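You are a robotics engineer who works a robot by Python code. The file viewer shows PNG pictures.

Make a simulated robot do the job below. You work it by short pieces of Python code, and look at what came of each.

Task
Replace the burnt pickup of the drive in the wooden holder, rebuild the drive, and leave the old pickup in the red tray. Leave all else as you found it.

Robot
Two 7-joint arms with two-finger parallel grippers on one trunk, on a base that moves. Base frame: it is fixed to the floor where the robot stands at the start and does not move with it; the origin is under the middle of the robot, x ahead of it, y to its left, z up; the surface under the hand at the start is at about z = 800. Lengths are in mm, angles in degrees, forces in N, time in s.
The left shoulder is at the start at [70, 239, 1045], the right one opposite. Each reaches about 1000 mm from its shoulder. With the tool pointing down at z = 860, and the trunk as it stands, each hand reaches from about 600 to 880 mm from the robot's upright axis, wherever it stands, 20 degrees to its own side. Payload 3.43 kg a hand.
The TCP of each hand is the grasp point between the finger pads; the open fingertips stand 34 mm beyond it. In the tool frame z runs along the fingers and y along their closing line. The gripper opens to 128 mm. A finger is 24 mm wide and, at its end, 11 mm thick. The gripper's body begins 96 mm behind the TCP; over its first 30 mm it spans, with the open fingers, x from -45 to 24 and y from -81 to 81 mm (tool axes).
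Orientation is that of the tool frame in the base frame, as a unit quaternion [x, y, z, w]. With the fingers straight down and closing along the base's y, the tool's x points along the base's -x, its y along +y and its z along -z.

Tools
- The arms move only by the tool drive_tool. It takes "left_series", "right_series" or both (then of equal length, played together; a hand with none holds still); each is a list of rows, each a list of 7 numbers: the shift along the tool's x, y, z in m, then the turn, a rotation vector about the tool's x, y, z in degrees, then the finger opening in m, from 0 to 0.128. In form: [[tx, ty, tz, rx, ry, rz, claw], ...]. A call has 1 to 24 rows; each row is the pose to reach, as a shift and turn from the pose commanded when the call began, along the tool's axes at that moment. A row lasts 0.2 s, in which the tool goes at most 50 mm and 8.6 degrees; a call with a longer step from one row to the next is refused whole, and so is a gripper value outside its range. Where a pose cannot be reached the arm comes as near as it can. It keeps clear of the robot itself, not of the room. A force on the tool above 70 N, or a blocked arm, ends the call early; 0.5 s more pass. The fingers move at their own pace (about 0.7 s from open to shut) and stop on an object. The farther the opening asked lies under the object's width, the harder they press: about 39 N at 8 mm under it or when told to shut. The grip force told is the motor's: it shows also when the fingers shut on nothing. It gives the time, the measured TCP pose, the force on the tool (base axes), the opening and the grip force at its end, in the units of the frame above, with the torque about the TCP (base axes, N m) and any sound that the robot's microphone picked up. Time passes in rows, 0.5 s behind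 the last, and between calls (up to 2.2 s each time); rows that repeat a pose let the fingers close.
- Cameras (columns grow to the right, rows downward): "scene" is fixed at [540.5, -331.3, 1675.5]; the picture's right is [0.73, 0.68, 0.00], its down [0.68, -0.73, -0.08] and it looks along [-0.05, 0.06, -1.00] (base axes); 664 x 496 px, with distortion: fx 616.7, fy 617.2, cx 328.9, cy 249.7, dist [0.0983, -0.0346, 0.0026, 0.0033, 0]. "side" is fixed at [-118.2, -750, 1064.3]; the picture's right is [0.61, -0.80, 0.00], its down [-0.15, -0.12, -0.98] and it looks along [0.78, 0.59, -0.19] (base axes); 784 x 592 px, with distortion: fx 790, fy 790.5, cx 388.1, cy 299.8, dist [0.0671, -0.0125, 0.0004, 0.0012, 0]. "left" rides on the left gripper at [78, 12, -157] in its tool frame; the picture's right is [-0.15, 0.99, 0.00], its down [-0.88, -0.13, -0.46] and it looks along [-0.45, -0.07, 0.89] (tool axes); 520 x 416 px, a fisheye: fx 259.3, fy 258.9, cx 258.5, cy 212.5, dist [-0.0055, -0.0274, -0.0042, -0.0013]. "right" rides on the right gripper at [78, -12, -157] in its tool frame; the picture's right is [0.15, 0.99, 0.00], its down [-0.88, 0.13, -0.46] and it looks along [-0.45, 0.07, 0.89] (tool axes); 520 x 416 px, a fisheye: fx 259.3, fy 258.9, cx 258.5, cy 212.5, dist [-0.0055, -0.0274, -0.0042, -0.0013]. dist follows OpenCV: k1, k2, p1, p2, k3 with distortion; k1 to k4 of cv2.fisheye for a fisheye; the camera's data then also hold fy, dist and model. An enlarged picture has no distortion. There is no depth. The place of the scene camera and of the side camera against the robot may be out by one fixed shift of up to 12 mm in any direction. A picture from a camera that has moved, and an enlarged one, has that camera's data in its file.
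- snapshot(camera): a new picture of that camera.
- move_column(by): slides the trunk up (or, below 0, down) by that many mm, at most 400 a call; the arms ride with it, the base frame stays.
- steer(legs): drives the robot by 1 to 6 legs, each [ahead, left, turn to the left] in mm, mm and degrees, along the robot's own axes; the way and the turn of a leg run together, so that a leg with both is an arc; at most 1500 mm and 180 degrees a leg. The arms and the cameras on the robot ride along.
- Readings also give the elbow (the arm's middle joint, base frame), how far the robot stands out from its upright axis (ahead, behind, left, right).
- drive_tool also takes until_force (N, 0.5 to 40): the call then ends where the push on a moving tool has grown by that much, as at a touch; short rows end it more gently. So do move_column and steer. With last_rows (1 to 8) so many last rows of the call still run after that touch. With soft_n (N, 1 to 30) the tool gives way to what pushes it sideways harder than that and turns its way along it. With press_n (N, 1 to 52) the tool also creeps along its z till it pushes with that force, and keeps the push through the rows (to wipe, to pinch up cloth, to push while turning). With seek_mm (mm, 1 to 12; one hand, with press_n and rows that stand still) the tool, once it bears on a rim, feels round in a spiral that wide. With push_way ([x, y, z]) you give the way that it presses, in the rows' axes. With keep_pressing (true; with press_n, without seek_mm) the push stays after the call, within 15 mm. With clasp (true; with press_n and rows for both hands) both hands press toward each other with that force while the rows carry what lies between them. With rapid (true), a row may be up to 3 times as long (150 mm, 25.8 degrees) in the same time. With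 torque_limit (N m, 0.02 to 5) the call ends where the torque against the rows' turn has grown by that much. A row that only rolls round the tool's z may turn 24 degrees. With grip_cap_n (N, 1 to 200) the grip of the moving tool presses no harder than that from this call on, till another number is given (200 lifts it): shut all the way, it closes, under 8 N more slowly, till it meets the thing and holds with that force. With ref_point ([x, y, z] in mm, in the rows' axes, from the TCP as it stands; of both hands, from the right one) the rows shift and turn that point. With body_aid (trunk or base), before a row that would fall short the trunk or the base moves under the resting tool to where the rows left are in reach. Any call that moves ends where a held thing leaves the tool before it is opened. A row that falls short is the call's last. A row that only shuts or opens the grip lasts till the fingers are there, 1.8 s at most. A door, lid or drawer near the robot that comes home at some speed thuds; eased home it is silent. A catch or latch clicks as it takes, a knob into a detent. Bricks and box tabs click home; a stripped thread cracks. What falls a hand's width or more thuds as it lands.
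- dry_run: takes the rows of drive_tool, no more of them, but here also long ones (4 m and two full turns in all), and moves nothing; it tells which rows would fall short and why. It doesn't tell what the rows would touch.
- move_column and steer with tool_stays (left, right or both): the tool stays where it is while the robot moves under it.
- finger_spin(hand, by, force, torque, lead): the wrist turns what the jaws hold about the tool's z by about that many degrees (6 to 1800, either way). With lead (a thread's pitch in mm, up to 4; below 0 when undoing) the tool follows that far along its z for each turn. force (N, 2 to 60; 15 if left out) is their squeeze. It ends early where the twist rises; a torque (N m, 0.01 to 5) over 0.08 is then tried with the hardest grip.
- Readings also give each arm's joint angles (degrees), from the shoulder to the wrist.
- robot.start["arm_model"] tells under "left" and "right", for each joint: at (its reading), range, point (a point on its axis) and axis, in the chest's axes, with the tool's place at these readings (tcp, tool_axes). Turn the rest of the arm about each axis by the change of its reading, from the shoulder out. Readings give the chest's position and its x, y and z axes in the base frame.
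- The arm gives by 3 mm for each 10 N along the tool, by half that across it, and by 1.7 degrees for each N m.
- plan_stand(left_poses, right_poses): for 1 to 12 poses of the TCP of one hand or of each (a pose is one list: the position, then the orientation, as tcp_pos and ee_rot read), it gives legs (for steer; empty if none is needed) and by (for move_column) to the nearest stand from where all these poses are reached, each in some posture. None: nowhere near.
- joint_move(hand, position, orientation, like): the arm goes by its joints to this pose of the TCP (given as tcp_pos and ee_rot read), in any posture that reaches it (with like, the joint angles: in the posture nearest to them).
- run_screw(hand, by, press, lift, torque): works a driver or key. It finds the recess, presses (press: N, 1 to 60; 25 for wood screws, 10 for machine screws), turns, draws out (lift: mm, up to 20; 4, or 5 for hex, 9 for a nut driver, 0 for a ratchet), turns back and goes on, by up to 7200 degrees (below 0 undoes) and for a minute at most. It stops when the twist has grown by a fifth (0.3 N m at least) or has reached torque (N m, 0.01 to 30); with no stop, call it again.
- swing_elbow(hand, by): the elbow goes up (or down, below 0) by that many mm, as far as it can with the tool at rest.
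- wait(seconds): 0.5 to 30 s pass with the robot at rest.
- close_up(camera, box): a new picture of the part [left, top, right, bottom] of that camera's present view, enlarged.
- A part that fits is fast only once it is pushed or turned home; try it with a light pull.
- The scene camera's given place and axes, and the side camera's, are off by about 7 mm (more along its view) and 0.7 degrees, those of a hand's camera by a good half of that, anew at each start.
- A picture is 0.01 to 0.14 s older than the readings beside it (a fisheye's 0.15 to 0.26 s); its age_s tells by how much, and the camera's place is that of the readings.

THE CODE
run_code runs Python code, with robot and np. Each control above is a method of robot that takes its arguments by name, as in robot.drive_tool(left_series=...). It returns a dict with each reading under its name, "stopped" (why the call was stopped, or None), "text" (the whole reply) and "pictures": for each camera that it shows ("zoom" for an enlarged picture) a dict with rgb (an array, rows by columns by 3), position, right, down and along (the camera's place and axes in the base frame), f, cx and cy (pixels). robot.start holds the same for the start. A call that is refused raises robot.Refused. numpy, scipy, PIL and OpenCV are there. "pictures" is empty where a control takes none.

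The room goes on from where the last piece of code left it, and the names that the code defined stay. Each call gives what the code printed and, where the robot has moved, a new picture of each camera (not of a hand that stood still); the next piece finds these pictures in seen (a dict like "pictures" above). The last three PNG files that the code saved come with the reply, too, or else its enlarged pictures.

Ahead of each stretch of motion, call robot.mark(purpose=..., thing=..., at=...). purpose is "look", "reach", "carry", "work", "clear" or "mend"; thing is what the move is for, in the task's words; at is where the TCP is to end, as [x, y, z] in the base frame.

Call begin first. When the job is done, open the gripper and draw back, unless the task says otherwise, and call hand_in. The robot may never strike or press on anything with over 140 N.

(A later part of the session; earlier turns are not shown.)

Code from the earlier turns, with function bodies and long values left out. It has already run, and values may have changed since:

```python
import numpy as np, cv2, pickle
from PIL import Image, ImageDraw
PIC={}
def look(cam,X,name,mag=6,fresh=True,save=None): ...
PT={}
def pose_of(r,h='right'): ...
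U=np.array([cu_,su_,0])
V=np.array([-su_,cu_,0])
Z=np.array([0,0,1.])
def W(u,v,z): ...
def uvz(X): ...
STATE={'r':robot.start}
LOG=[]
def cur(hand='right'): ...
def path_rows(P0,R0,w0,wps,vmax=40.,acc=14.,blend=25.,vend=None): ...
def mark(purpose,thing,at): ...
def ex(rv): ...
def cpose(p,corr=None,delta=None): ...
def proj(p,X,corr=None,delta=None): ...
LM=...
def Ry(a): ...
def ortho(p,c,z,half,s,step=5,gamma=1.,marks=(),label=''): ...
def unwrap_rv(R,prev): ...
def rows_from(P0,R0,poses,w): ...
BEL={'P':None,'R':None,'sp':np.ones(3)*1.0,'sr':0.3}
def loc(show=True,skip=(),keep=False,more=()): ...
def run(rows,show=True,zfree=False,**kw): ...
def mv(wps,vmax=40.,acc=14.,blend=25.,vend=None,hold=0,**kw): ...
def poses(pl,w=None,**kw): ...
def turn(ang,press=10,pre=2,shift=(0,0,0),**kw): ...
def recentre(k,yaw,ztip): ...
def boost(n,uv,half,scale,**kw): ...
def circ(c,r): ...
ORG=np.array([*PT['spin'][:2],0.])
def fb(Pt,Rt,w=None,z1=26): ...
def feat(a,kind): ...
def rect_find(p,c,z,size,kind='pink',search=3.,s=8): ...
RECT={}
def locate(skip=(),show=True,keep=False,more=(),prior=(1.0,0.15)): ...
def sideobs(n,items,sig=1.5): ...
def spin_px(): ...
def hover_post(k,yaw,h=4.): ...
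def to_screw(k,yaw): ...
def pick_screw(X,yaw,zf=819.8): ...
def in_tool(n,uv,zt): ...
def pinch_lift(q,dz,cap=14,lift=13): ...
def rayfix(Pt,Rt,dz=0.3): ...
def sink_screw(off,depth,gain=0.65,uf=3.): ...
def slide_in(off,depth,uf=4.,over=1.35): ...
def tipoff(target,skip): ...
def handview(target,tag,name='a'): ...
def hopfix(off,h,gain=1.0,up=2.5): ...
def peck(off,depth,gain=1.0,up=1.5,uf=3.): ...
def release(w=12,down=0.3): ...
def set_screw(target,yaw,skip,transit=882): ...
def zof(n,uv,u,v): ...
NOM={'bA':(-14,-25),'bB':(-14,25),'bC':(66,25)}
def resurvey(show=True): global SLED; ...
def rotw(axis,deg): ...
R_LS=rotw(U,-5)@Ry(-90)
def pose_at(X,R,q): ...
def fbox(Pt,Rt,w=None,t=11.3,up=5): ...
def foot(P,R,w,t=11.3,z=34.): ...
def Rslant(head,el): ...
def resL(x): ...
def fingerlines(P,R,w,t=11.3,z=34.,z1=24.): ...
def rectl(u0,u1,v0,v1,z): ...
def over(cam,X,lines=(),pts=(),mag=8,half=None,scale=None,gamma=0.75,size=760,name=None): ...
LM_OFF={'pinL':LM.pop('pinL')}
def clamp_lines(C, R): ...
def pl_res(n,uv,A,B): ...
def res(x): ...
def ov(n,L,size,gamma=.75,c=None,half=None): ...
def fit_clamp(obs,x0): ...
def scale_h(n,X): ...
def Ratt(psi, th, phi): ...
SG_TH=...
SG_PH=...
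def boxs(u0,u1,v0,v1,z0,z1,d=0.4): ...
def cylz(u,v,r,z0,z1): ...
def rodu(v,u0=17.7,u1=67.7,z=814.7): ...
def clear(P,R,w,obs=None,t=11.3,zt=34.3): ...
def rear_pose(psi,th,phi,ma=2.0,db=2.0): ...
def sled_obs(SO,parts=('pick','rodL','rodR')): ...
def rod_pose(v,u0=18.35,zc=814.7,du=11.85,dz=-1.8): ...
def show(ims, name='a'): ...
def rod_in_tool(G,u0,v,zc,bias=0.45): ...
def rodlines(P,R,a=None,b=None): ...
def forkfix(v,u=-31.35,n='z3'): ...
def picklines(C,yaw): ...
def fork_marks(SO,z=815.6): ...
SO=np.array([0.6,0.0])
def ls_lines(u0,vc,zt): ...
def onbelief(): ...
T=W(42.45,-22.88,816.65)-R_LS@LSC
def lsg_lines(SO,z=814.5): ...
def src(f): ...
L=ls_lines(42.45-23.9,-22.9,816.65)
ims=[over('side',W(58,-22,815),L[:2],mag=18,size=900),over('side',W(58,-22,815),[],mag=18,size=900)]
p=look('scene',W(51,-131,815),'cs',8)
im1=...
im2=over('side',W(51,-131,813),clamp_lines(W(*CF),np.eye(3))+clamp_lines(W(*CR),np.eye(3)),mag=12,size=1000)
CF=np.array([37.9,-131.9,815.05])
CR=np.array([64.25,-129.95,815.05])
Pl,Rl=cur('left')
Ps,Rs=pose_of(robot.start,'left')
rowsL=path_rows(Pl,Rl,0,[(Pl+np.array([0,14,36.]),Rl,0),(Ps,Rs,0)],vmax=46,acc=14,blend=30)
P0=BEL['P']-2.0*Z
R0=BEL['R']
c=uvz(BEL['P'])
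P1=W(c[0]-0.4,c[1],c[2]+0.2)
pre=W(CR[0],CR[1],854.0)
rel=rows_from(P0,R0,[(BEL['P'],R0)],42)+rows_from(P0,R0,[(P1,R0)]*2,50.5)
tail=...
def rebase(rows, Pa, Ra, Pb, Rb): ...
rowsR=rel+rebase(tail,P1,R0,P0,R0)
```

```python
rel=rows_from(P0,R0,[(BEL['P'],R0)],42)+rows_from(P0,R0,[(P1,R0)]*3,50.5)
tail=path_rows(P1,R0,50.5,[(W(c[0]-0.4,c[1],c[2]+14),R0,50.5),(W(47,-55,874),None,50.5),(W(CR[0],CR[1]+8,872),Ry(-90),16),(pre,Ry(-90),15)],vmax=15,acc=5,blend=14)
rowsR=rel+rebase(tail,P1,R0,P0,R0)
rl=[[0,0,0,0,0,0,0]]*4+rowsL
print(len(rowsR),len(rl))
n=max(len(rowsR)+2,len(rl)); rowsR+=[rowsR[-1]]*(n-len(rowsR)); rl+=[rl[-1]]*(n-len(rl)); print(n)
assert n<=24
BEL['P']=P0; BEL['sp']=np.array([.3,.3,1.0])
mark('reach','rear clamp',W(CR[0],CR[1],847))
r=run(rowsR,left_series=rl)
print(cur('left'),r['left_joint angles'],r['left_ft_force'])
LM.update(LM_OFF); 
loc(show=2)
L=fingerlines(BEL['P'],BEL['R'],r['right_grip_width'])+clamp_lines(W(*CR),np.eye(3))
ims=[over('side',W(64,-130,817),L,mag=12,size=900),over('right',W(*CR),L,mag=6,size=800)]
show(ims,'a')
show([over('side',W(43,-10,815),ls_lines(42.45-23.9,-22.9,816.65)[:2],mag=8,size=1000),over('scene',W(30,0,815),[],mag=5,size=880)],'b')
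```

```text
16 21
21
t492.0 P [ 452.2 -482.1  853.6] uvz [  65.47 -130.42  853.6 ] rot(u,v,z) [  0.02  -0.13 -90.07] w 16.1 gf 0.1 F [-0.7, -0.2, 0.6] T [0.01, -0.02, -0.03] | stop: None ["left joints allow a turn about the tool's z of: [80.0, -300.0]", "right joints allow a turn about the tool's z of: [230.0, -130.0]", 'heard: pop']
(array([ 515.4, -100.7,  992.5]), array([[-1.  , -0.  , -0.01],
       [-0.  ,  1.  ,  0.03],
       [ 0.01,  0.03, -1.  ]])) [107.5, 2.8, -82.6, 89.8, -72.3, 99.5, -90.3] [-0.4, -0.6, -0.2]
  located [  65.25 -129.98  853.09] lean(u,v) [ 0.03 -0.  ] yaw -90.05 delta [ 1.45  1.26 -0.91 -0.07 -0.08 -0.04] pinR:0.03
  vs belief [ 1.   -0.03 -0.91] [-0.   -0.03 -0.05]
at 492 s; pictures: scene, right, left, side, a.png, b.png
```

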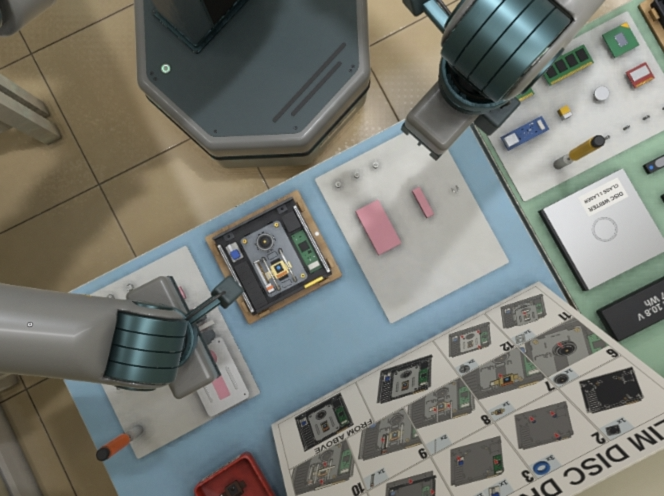

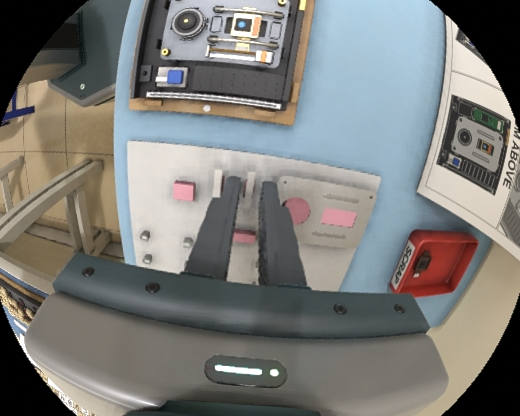

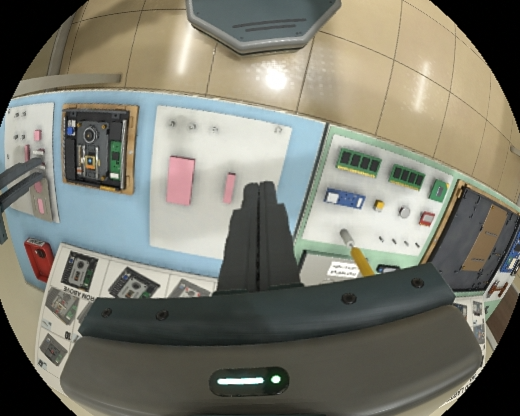

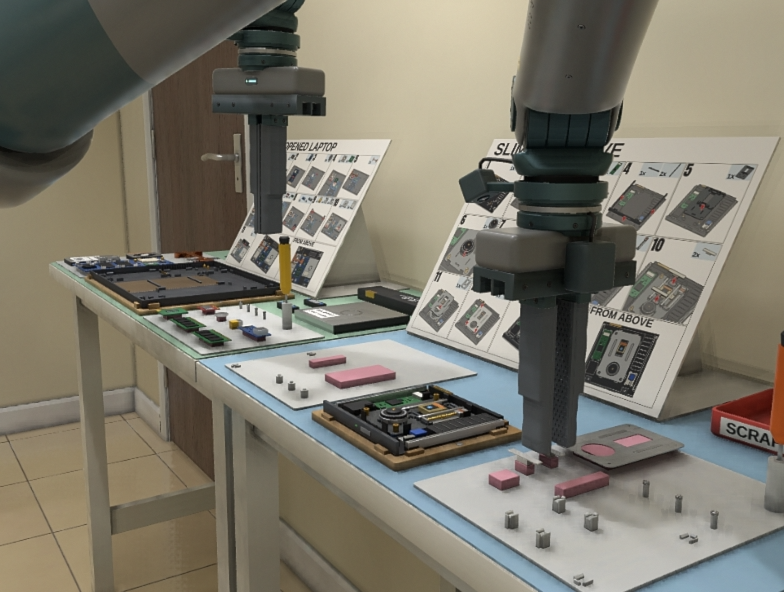

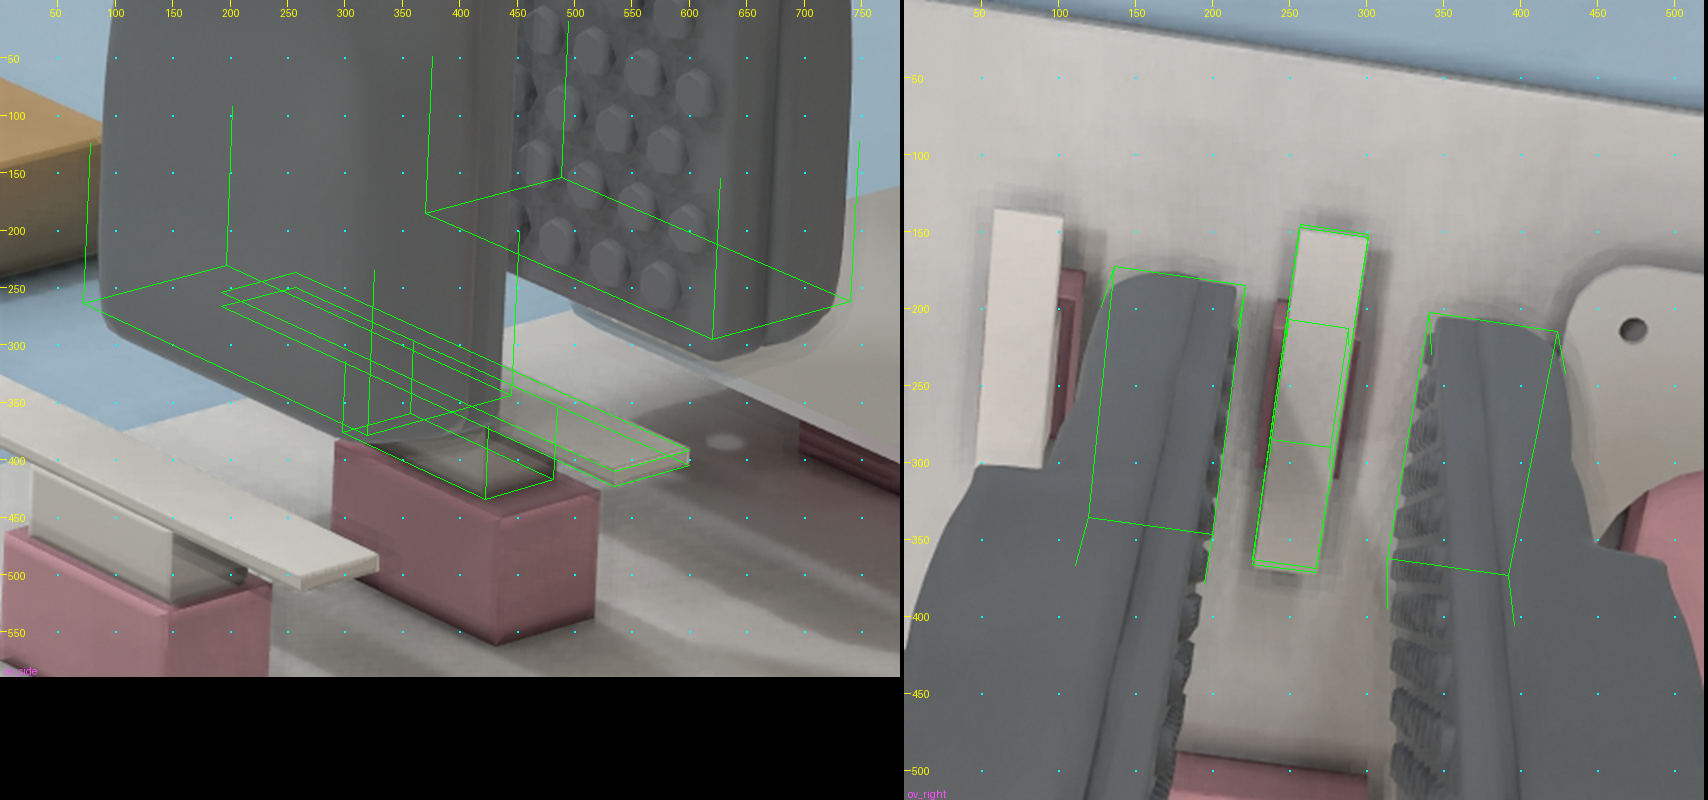

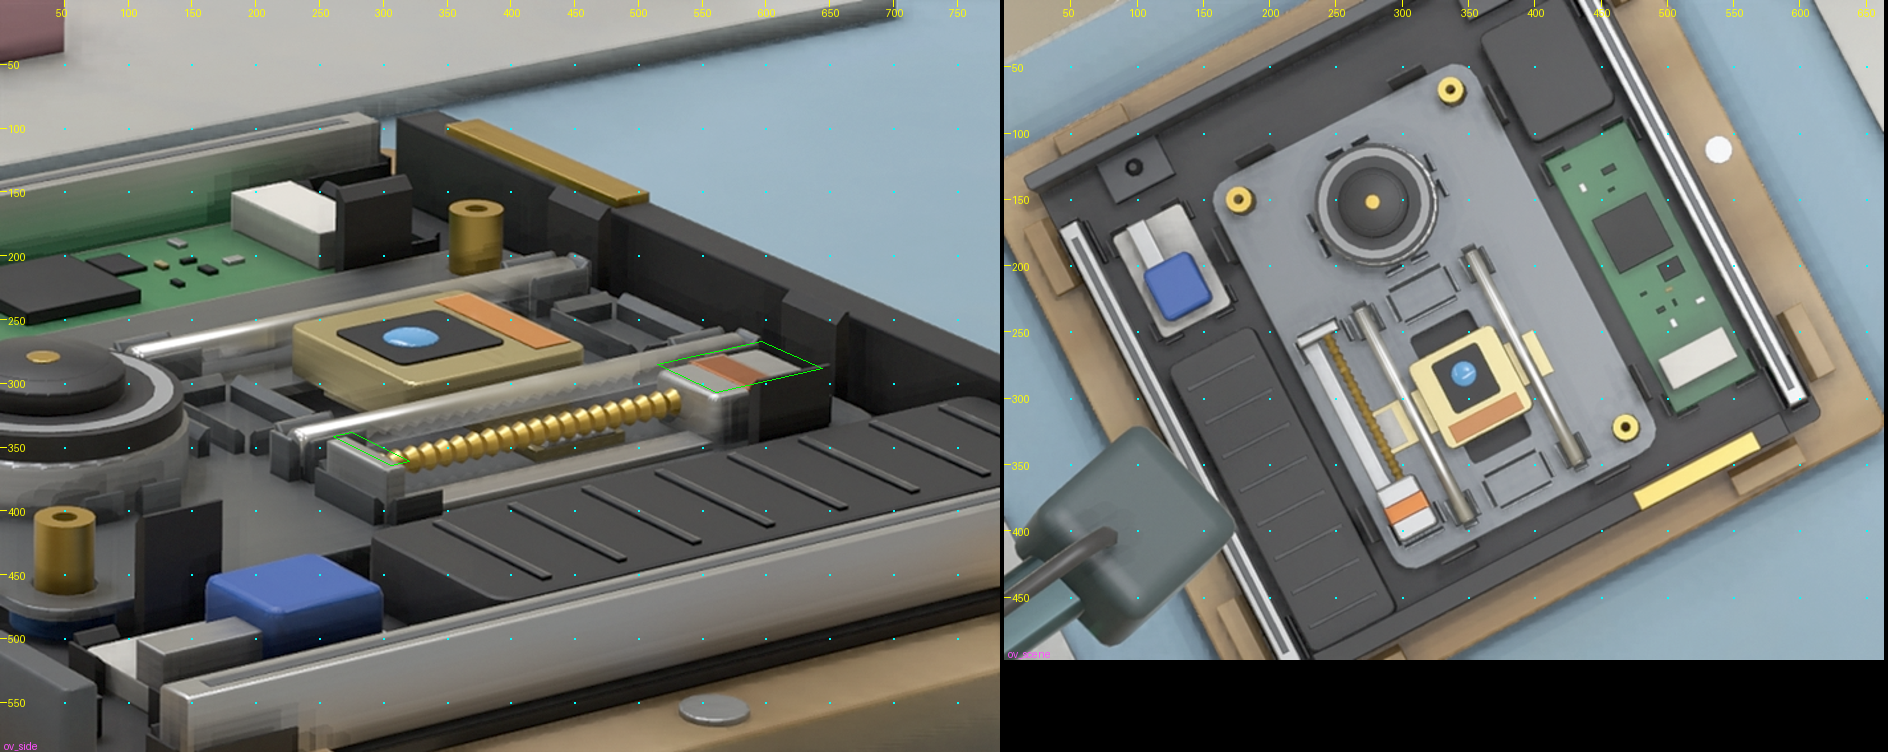

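```python
names=[k for k in PIC if PIC[k]['cam']=='side']
X=W(42,-22,815); out=[]
for k in names:
    p=PIC[k]; H_,W_=p['rgb'].shape[:2]
    try: u,v=proj(p,X)
    except Exception: continue
    if 20<u<W_-20 and 20<v<H_-20: out.append((k,round(p['f']/790,1)))
print(out)
print([(round(a,1),uvz(b).round(1).tolist(),w) for a,b,_,w in LOG[-40:]])
```

```text
[('d0a', 6.0), ('t5si', 6.0), ('t6si', 6.0), ('t7si', 6.0), ('t8si', 6.0), ('t9si', 6.0), ('t10si', 6.0), ('b0', 6.0), ('t0', 6.0), ('b1', 6.0), ('t1', 6.0), ('b2', 6.0), ('t2', 6.0), ('t', 6.0), ('t13si', 6.0), ('t14si', 6.0), ('b3', 6.0), ('t3', 6.0), ('t18si', 6.0), ('t19si', 6.0), ('t20si', 6.0), ('t21si', 6.0), ('t22si', 6.0), ('t36si', 6.0), ('t37si', 6.0), ('t38si', 6.0), ('d42', 5.0), ('d43', 6.0), ('t45si', 6.0), ('t47si', 6.0), ('d48', 6.0), ('d50', 6.0), ('t51si', 6.0), ('d53', 6.0), ('d54', 6.0), ('z1', 9.0), ('ov_side', 8.0)]
[(414.8, [40.2, 12.7, 849.7], 8.1), (415.8, [40.0, 12.9, 849.3], 2.0), (417.0, [39.0, 12.1, 858.1], 2.0), (419.5, [-11.9, -195.7, 851.3], 2.0), (421.3, [-12.4, -195.9, 845.0], 2.0), (422.9, [-13.0, -195.6, 844.7], 10.4), (425.4, [43.8, -1.2, 855.5], 26.5), (427.2, [41.2, 0.1, 850.0], 26.5), (428.8, [41.2, -0.1, 848.5], 18.8), (430.2, [41.2, -0.3, 860.4], 18.8), (433.3, [271.3, -191.6, 850.3], 18.8), (435.3, [270.6, -191.2, 842.1], 18.8), (436.1, [270.5, -191.2, 842.2], 27.2), (439.0, [12.9, -136.9, 852.5], 27.2), (440.8, [10.7, -138.2, 848.1], 27.2), (442.0, [11.2, -138.3, 848.4], 19.0), (444.1, [42.4, -0.9, 851.5], 19.0), (445.3, [44.0, 0.4, 851.6], 19.0), (447.1, [43.5, -0.9, 848.6], 19.0), (448.2, [43.1, -0.5, 848.7], 27.2), (451.6, [-11.8, -195.9, 852.8], 8.7), (453.4, [-14.6, -196.5, 843.8], 8.7), (454.4, [-14.8, -196.2, 843.5], 2.2), (456.9, [38.7, 14.8, 855.5], 2.2), (459.0, [39.5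, 13.0, 848.9], 2.2), (460.2, [39.3, 13.3, 848.2], 6.3), (462.9, [-12.9, -225.3, 849.0], 8.0), (464.7, [-13.7, -225.0, 846.4], 8.0), (465.9, [-12.7, -225.8, 845.4], 2.0), (468.4, [39.7, -14.2, 855.0], 2.0), (470.6, [40.7, -12.9, 849.1], 2.0), (472.9, [39.6, -13.7, 850.4], 6.2), (477.2, [51.1, -189.2, 855.0], 52.3), (479.0, [53.1, -189.6, 849.5], 52.3), (480.0, [52.5, -189.3, 847.6], 52.3), (481.0, [53.0, -189.4, 847.9], 47.3), (483.3, [41.9, -32.4, 857.4], 47.3), (485.1, [42.2, -32.6, 852.2], 47.3), (487.3, [42.5, -32.8, 850.7], 47.3), (492.0, [65.5, -130.4, 853.6], 16.1)]
at 492 s; pictures: none, as the robot has not moved
```

```python
def sideview(n,X,half=(34,16),s=13,label=None):
    p=PIC[n] if isinstance(n,str) else n; o,Rc=cpose(p); d=X-o; d/=np.linalg.norm(d); e1=np.cross(d,Z); e1/=np.linalg.norm(e1); e2=np.cross(d,e1)
    a=(np.arange(int(2*half[0]*s))+.5)/s-half[0]; b=(np.arange(int(2*half[1]*s))+.5)/s-half[1]
    G=X+a[None,:,None]*e1+b[:,None,None]*e2
    q=proj(p,G.reshape(-1,3)).reshape(len(b),len(a),2).astype(np.float32)
    im=Image.fromarray((255*(cv2.remap(p['rgb'],q[...,0],q[...,1],cv2.INTER_CUBIC)/255.)**.75).astype(np.uint8))
    ImageDraw.Draw(im).text((4,4),label or (n if isinstance(n,str) else ''),fill=(255,80,255)); return im
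def grid(ims,nc,name):
    w=max(i.width for i in ims)+4;h=max(i.height for i in ims)+4; nr=-(-len(ims)//nc); S=Image.new('RGB',(w*nc,h*nr))
    for k,i in enumerate(ims): S.paste(i,((k%nc)*w,(k//nc)*h))
    if S.width>1900: S=S.resize((1900,int(S.height*1900/S.width)))
    S.save(name+'.png')
look('side',W(36,-10,815),'now',6)
X=W(36,-12,815)
grid([sideview(n,X,(42,14),11) for n in ['t36si','t37si','t38si','d42','d43','t45si','t47si','d48','d50','now']],2,'a')
```

```text
at 492 s; pictures: a.png
```

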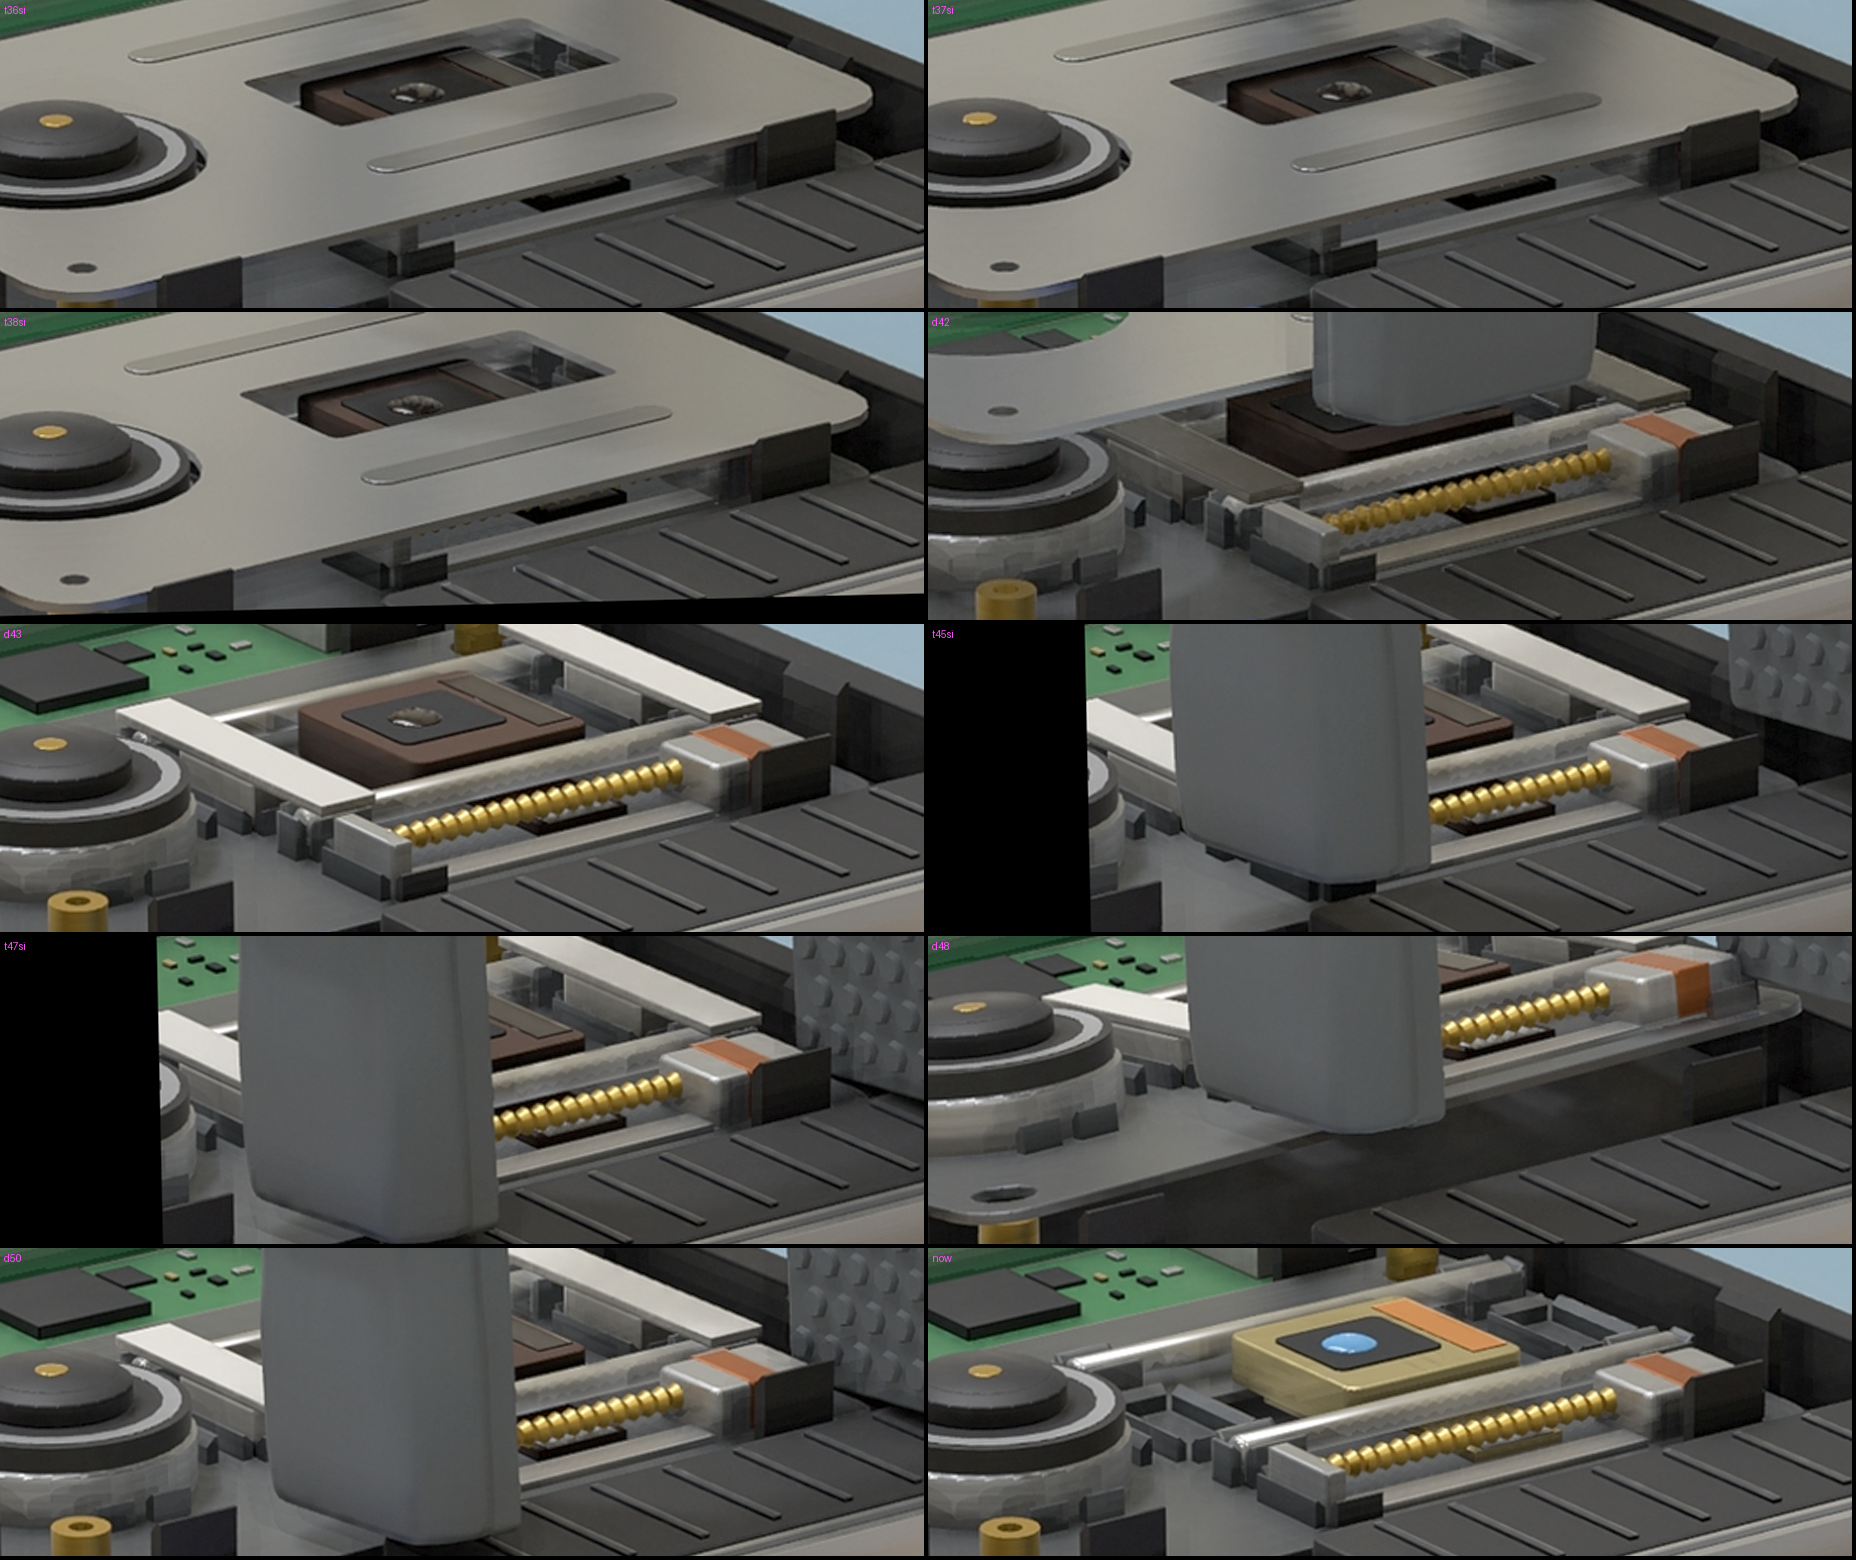

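```python
def shift_of(n0,n1,X,half=(4,3),s=20,srch=2.0):
    a=np.array(sideview(n0,X,half,s,label=' ').convert('L'),np.float32); b=np.array(sideview(n1,X,(half[0]+srch,half[1]+srch),s,label=' ').convert('L'),np.float32)
    hp=lambda x:cv2.GaussianBlur(x,(0,0),1.5)-cv2.GaussianBlur(x,(0,0),8)
    m=cv2.matchTemplate(hp(b),hp(a),cv2.TM_CCOEFF_NORMED); j,i=np.unravel_index(m.argmax(),m.shape)
    return round(i/s-srch,2),round(-(j/s-srch),2),round(float(m.max()),2)
for k,X,h in [('bossA',W(-14,-25,817),(4,2.5)),('spindle',W(0,0,822),(5,2)),('rib',W(45,-42,815),(6,2)),('tab',W(61,-32,819),(4,2)),('ls front',W(19.5,-23,816),(3,1.5)),('ls screw',W(38,-21,815),(6,1.3)),('ls motor',W(56,-23,816),(4,1.6)),('guide',W(19,-28,813.5),(4,1.2))]:
    print(k,shift_of('d43','now',X,h))
grid([sideview(n,X,(14,7),33) for X in (W(20,-22,815),W(58,-22,815)) for n in ['d43','now']],2,'a')
```

```text
bossA (np.float64(0.35), np.float64(-0.2), 0.98)
spindle (np.float64(0.6), np.float64(-0.25), 0.96)
rib (np.float64(0.65), np.float64(-0.3), 0.97)
tab (np.float64(0.2), np.float64(-0.25), 0.97)
ls front (np.float64(0.5), np.float64(-0.45), 0.97)
ls screw (np.float64(-0.8), np.float64(-0.75), 0.9)
ls motor (np.float64(0.55), np.float64(-0.4), 0.95)
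guide (np.float64(0.6), np.float64(-0.3), 0.87)
at 492 s; pictures: a.png
```

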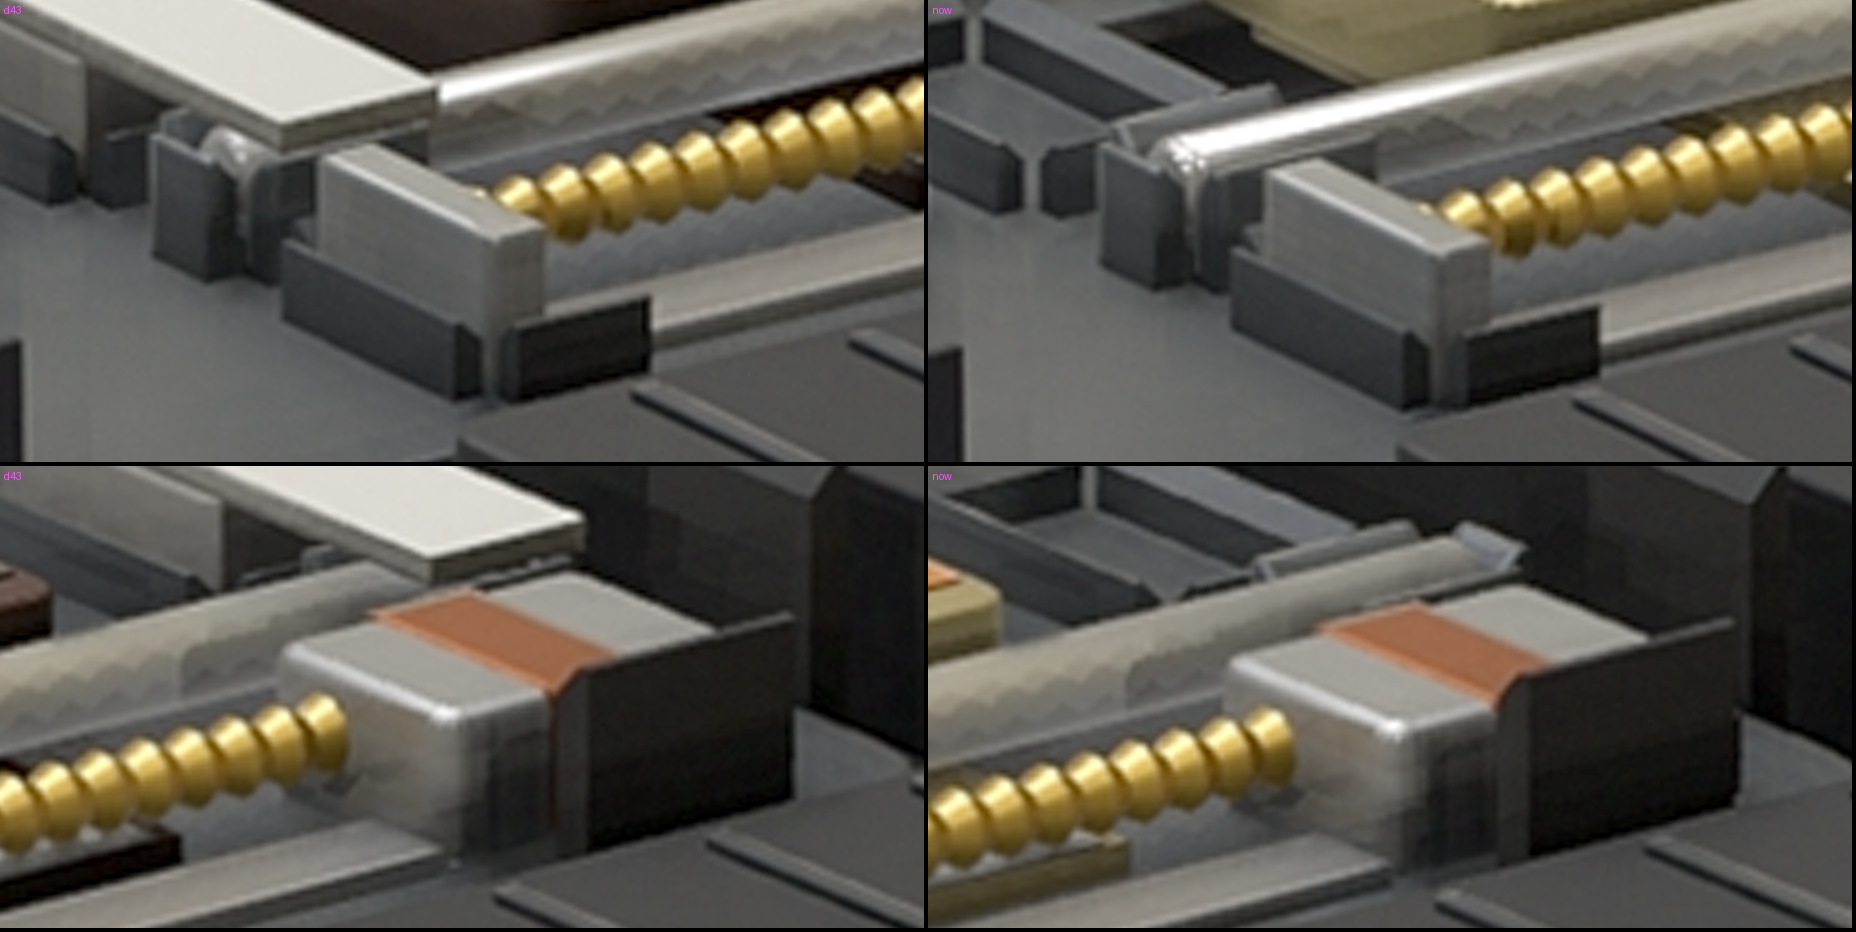

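```python
print(NOM, {k:uvz(PT[k]) for k in ['bA','bB','bC','spin','w1','con'] if k in PT})
LM.update({'bA':('dark',1.0),'bB':('dark',1.0),'spin':('gold',1.4)})
resurvey()
print({k:uvz(PT[k]) for k in ['bA','bB','bC','spin']})
p=look('scene',W(35,0,815),'sc2',6)
mk=[[uvz(q)[:2] for q in l] for l in ls_lines(42.45-23.9,-22.9,816.65)[:2]]
show([ortho(p,(33,-5),816.2,(50,36),11,step=5,gamma=.75,marks=mk)],'a')
print(clear(T,R_LS,52,sled_obs(SO)),clear(T-1.0*Z,R_LS,52,sled_obs(SO)))
```

```text
{'bA': (-14, -25), 'bB': (-14, 25), 'bC': (66, 25)} {'bA': array([-14.23, -24.65, 817.62]), 'bB': array([-14.27,  25.26, 817.62]), 'bC': array([ 66.37,  25.12, 817.62]), 'spin': array([ -0.37,   0.48, 822.22]), 'w1': array([ 17.09,  40.26, 810.28]), 'con': array([ 60.37,  45.19, 813.49])}
survey bA -0.03 -0.69 | bB -0.07 -0.69 | bC -0.79 -0.52 | w1 -0.92 -0.56 | w2 -0.79 -0.53 | w3 -0.80 -0.46 | spin +0.06 -0.98 SLED [-0.34 -0.39]
{'bA': array([-14.26, -25.35, 817.62]), 'bB': array([-14.34,  24.57, 817.62]), 'bC': array([ 65.57,  24.6 , 817.62]), 'spin': array([ -0.31,  -0.5 , 822.22])}
{'forks': 6.89, 'sock': 15.43, 'lsg': 0.35, 'spin': 10.45, 'sled': 2.83, 'bossC': 44.87, 'tabs': 0.51, 'wall': -1.25, 'rib': 0.24, 'pick': 19.58, 'wings': 19.75, 'rodL': 34.32, 'rodR': 8.42} {'forks': 6.8, 'sock': 15.35, 'lsg': 0.35, 'spin': 10.36, 'sled': 1.83, 'bossC': 44.78, 'tabs': 0.42, 'wall': -1.25, 'rib': -0.76, 'pick': 19.52, 'wings': 19.69, 'rodL': 34.23, 'rodR': 8.33}
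at 492 s; pictures: a.png
```

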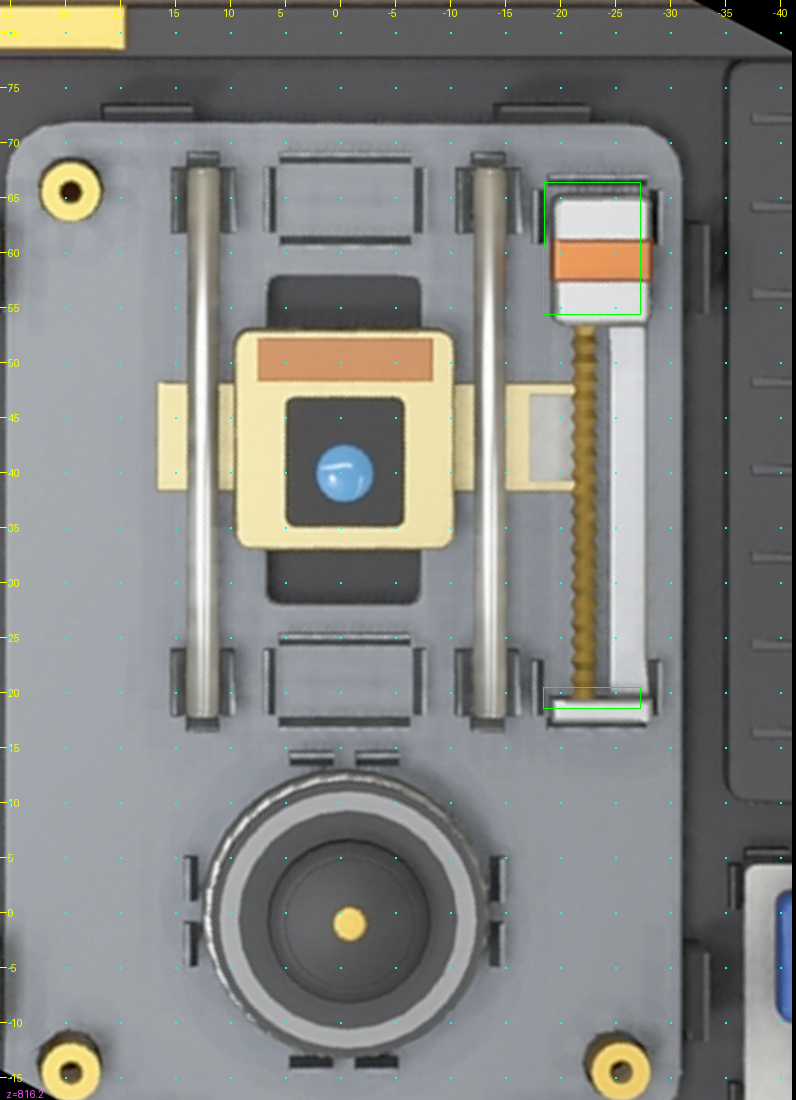

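```python
print([(round(a,1),uvz(b).round(1).tolist(),w) for a,b,_,w in LOG if 46<w<54 and a<420])
SO=np.array([-0.33,-0.5])
G=W(41.3,-32.7,849.7)
print(clear(G-0.7*U,R_LS,51,sled_obs(SO)))
BEL['P']=BEL['P']-0.9*Z   # side overlay: the tips are ~1 mm lower than located
mark('mend','lead screw',G)
r=mv([(W(63,-124,870),None,16),(W(43,-48,873),R_LS,50),(G+W(-0.7,0,6)-W(0,0,0),R_LS,50)],vmax=26,acc=7,blend=14,hold=3)
loc()
def lsview(name='a'):
    c=uvz(BEL['P']); L=fingerlines(BEL['P'],BEL['R'],STATE['r']['right_grip_width'])+ls_lines(41.3-23.9,-23.75,816.65)[:2]
    show([over('side',W(46,-26,816),L,mag=8,size=1000),over('right',W(43,-24,815),L,mag=5,size=860)],name)
lsview()
```

```text
[(333.1, [40.8, -32.7, 855.3], 50.1), (335.1, [40.7, -30.9, 850.7], 50.1), (336.5, [40.9, -31.8, 849.7], 46.7), (338.5, [41.1, -32.0, 860.5], 46.7), (341.3, [41.9, -32.1, 850.3], 46.7), (353.9, [42.2, -31.2, 855.7], 46.7), (356.1, [51.1, -189.8, 850.1], 46.7), (357.1, [52.1, -190.2, 848.0], 46.7), (358.3, [52.8, -188.8, 847.5], 52.0)]
{'forks': 7.16, 'sock': 15.7, 'lsg': -0.23, 'spin': 10.59, 'sled': 2.84, 'bossC': 45.1, 'tabs': 0.78, 'wall': 0.17, 'rib': 0.21, 'pick': 18.71, 'wings': 18.35, 'rodL': 34.59, 'rodR': 8.69}
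t494.5 P [ 461.7 -382.   855.7] uvz [ 39.94 -33.17 855.7 ] rot(u,v,z) [ -3.64  -4.27 -90.2 ] w 50.2 gf 0.0 F [0.1, 0.6, 0.1] T [-0.02, 0.0, 0.0] | stop: None ["right joints allow a turn about the tool's z of: [200.0, -150.0]"]
  located [ 39.51 -33.02 855.59] lean(u,v) [ 0.13 -5.  ] yaw -90.22 delta [ 0.5  -0.41 -1.02  0.16 -0.23 -0.  ] pinR:0.09 w1:0.02 w2:0.06 w3:0.06 bC:0.07 pinL:0.01 bA:0.14 bB:0.03 spin:0.04 con:0.08
  vs belief [-1.09 -0.32 -0.11] [-0.   -0.15 -0.22]
at 495 s; pictures: scene, right, side, a.png
```

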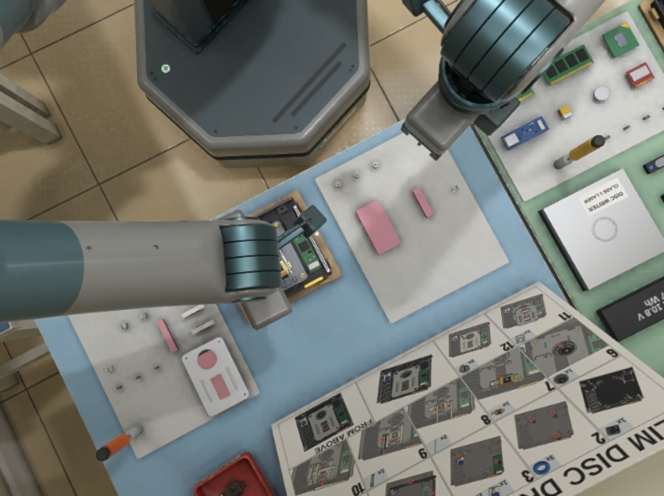

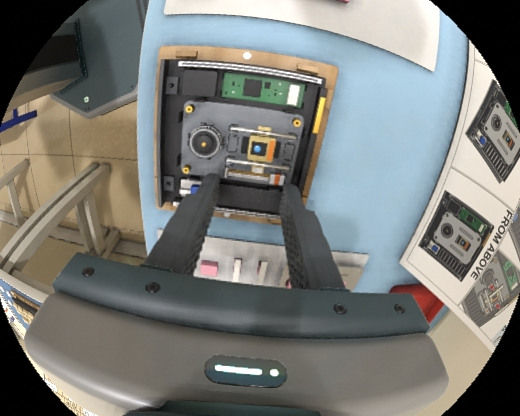

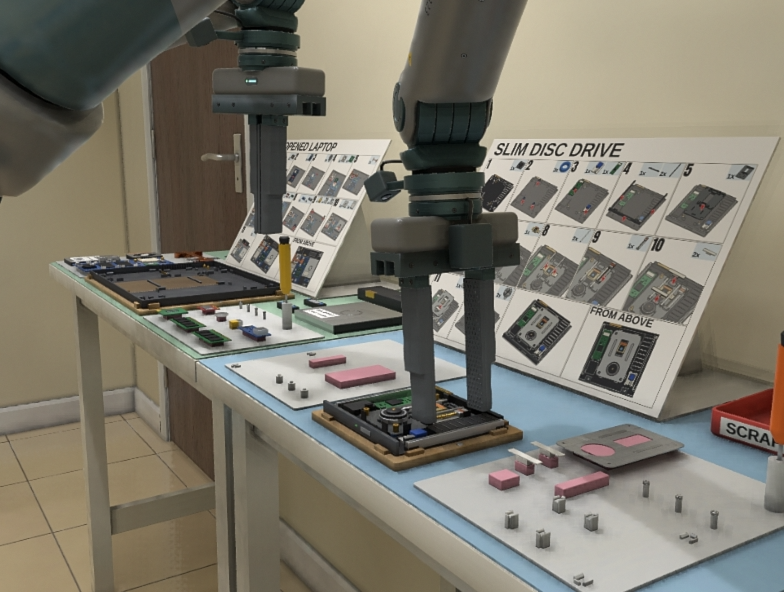

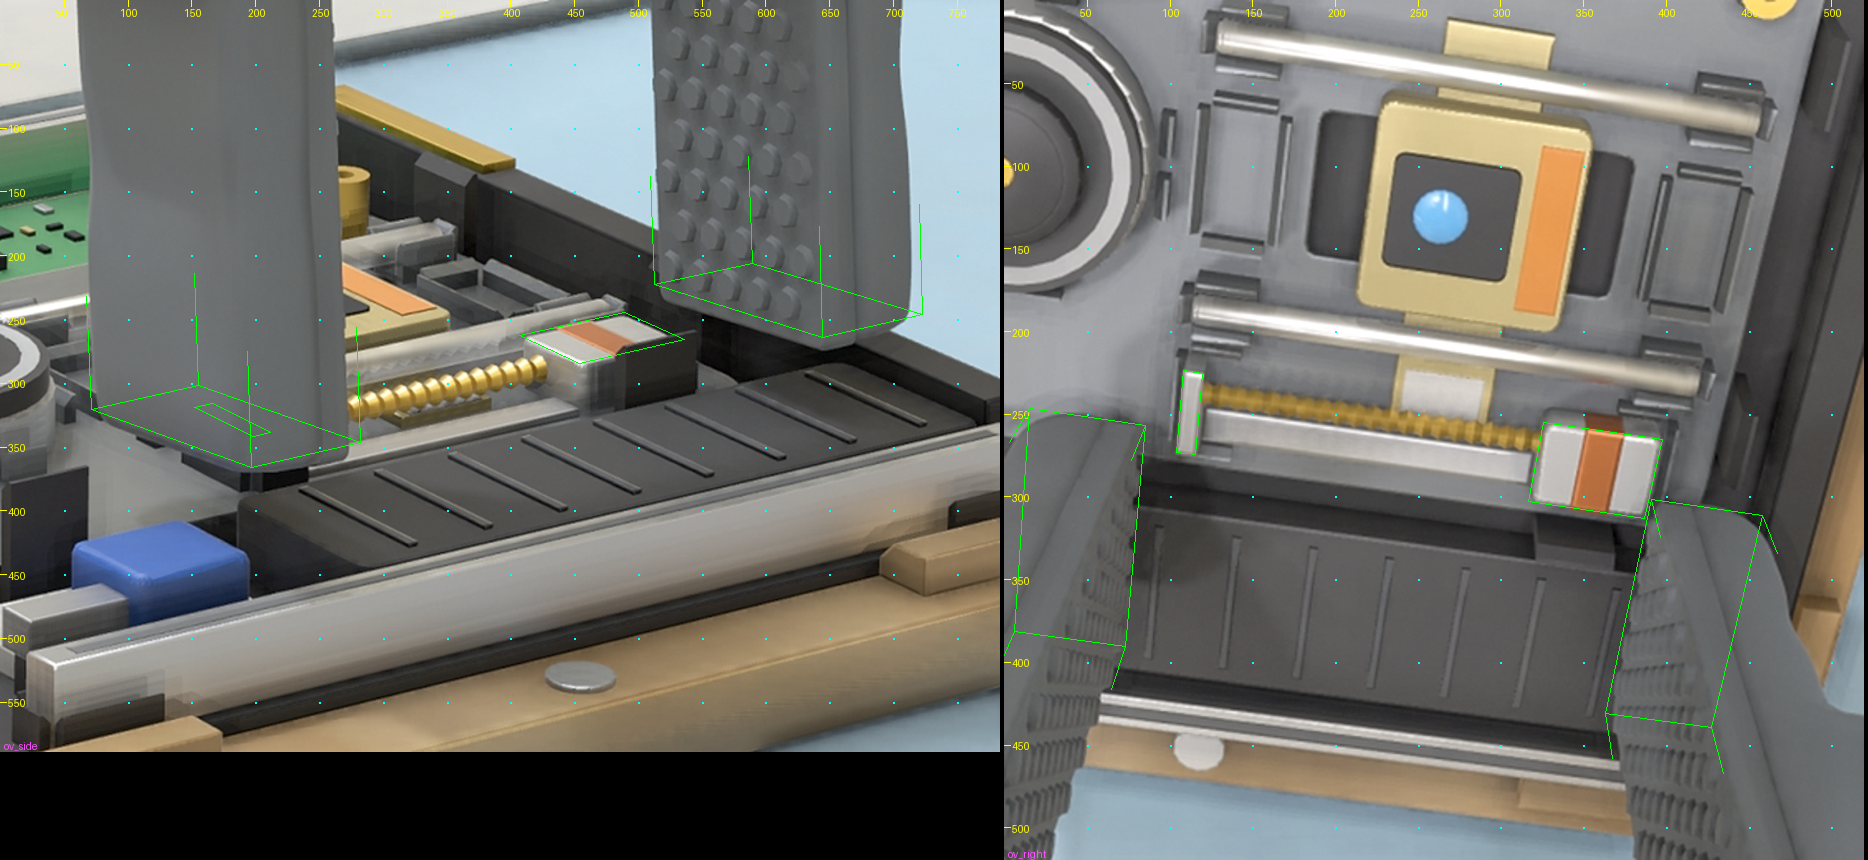

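```python
mark('mend','lead screw',W(41.1,-32.6,850.3))
pl=[(W(40.7,-32.7,854.8),R_LS),(W(41.0,-32.6,853.5),R_LS),(W(41.0,-32.6,852.2),R_LS),(W(41.0,-32.6,851.2),R_LS),(W(41.0,-32.6,850.5),R_LS)]
pl+=[pl[-1]]*2
r=poses(pl,until_force=3)
loc(); lsview()
```

```text
t496.1 P [ 462.5 -383.   850.5] uvz [ 41.04 -33.83 850.5 ] rot(u,v,z) [ -3.79  -4.17 -90.2 ] w 50.2 gf 0.0 F [-0.7, 0.9, -0.2] T [-0.02, 0.06, -0.01] | stop: None ["right joints allow a turn about the tool's z of: [200.0, -150.0]"]
  located [ 40.98 -32.92 850.44] lean(u,v) [ 0.07 -5.01] yaw -90.20 delta [ 0.33  0.16 -0.9   0.19 -0.21 -0.09] pinR:0.07 w1:0.03 w2:0.08 w3:0.07 bC:0.06 pinL:0.01 bA:0.13 bB:0.01 spin:0.05 con:0.08
  vs belief [-0.02 -0.32 -0.06] [-0.01 -0.09 -0.2 ]
at 496 s; pictures: scene, right, side, a.png
```

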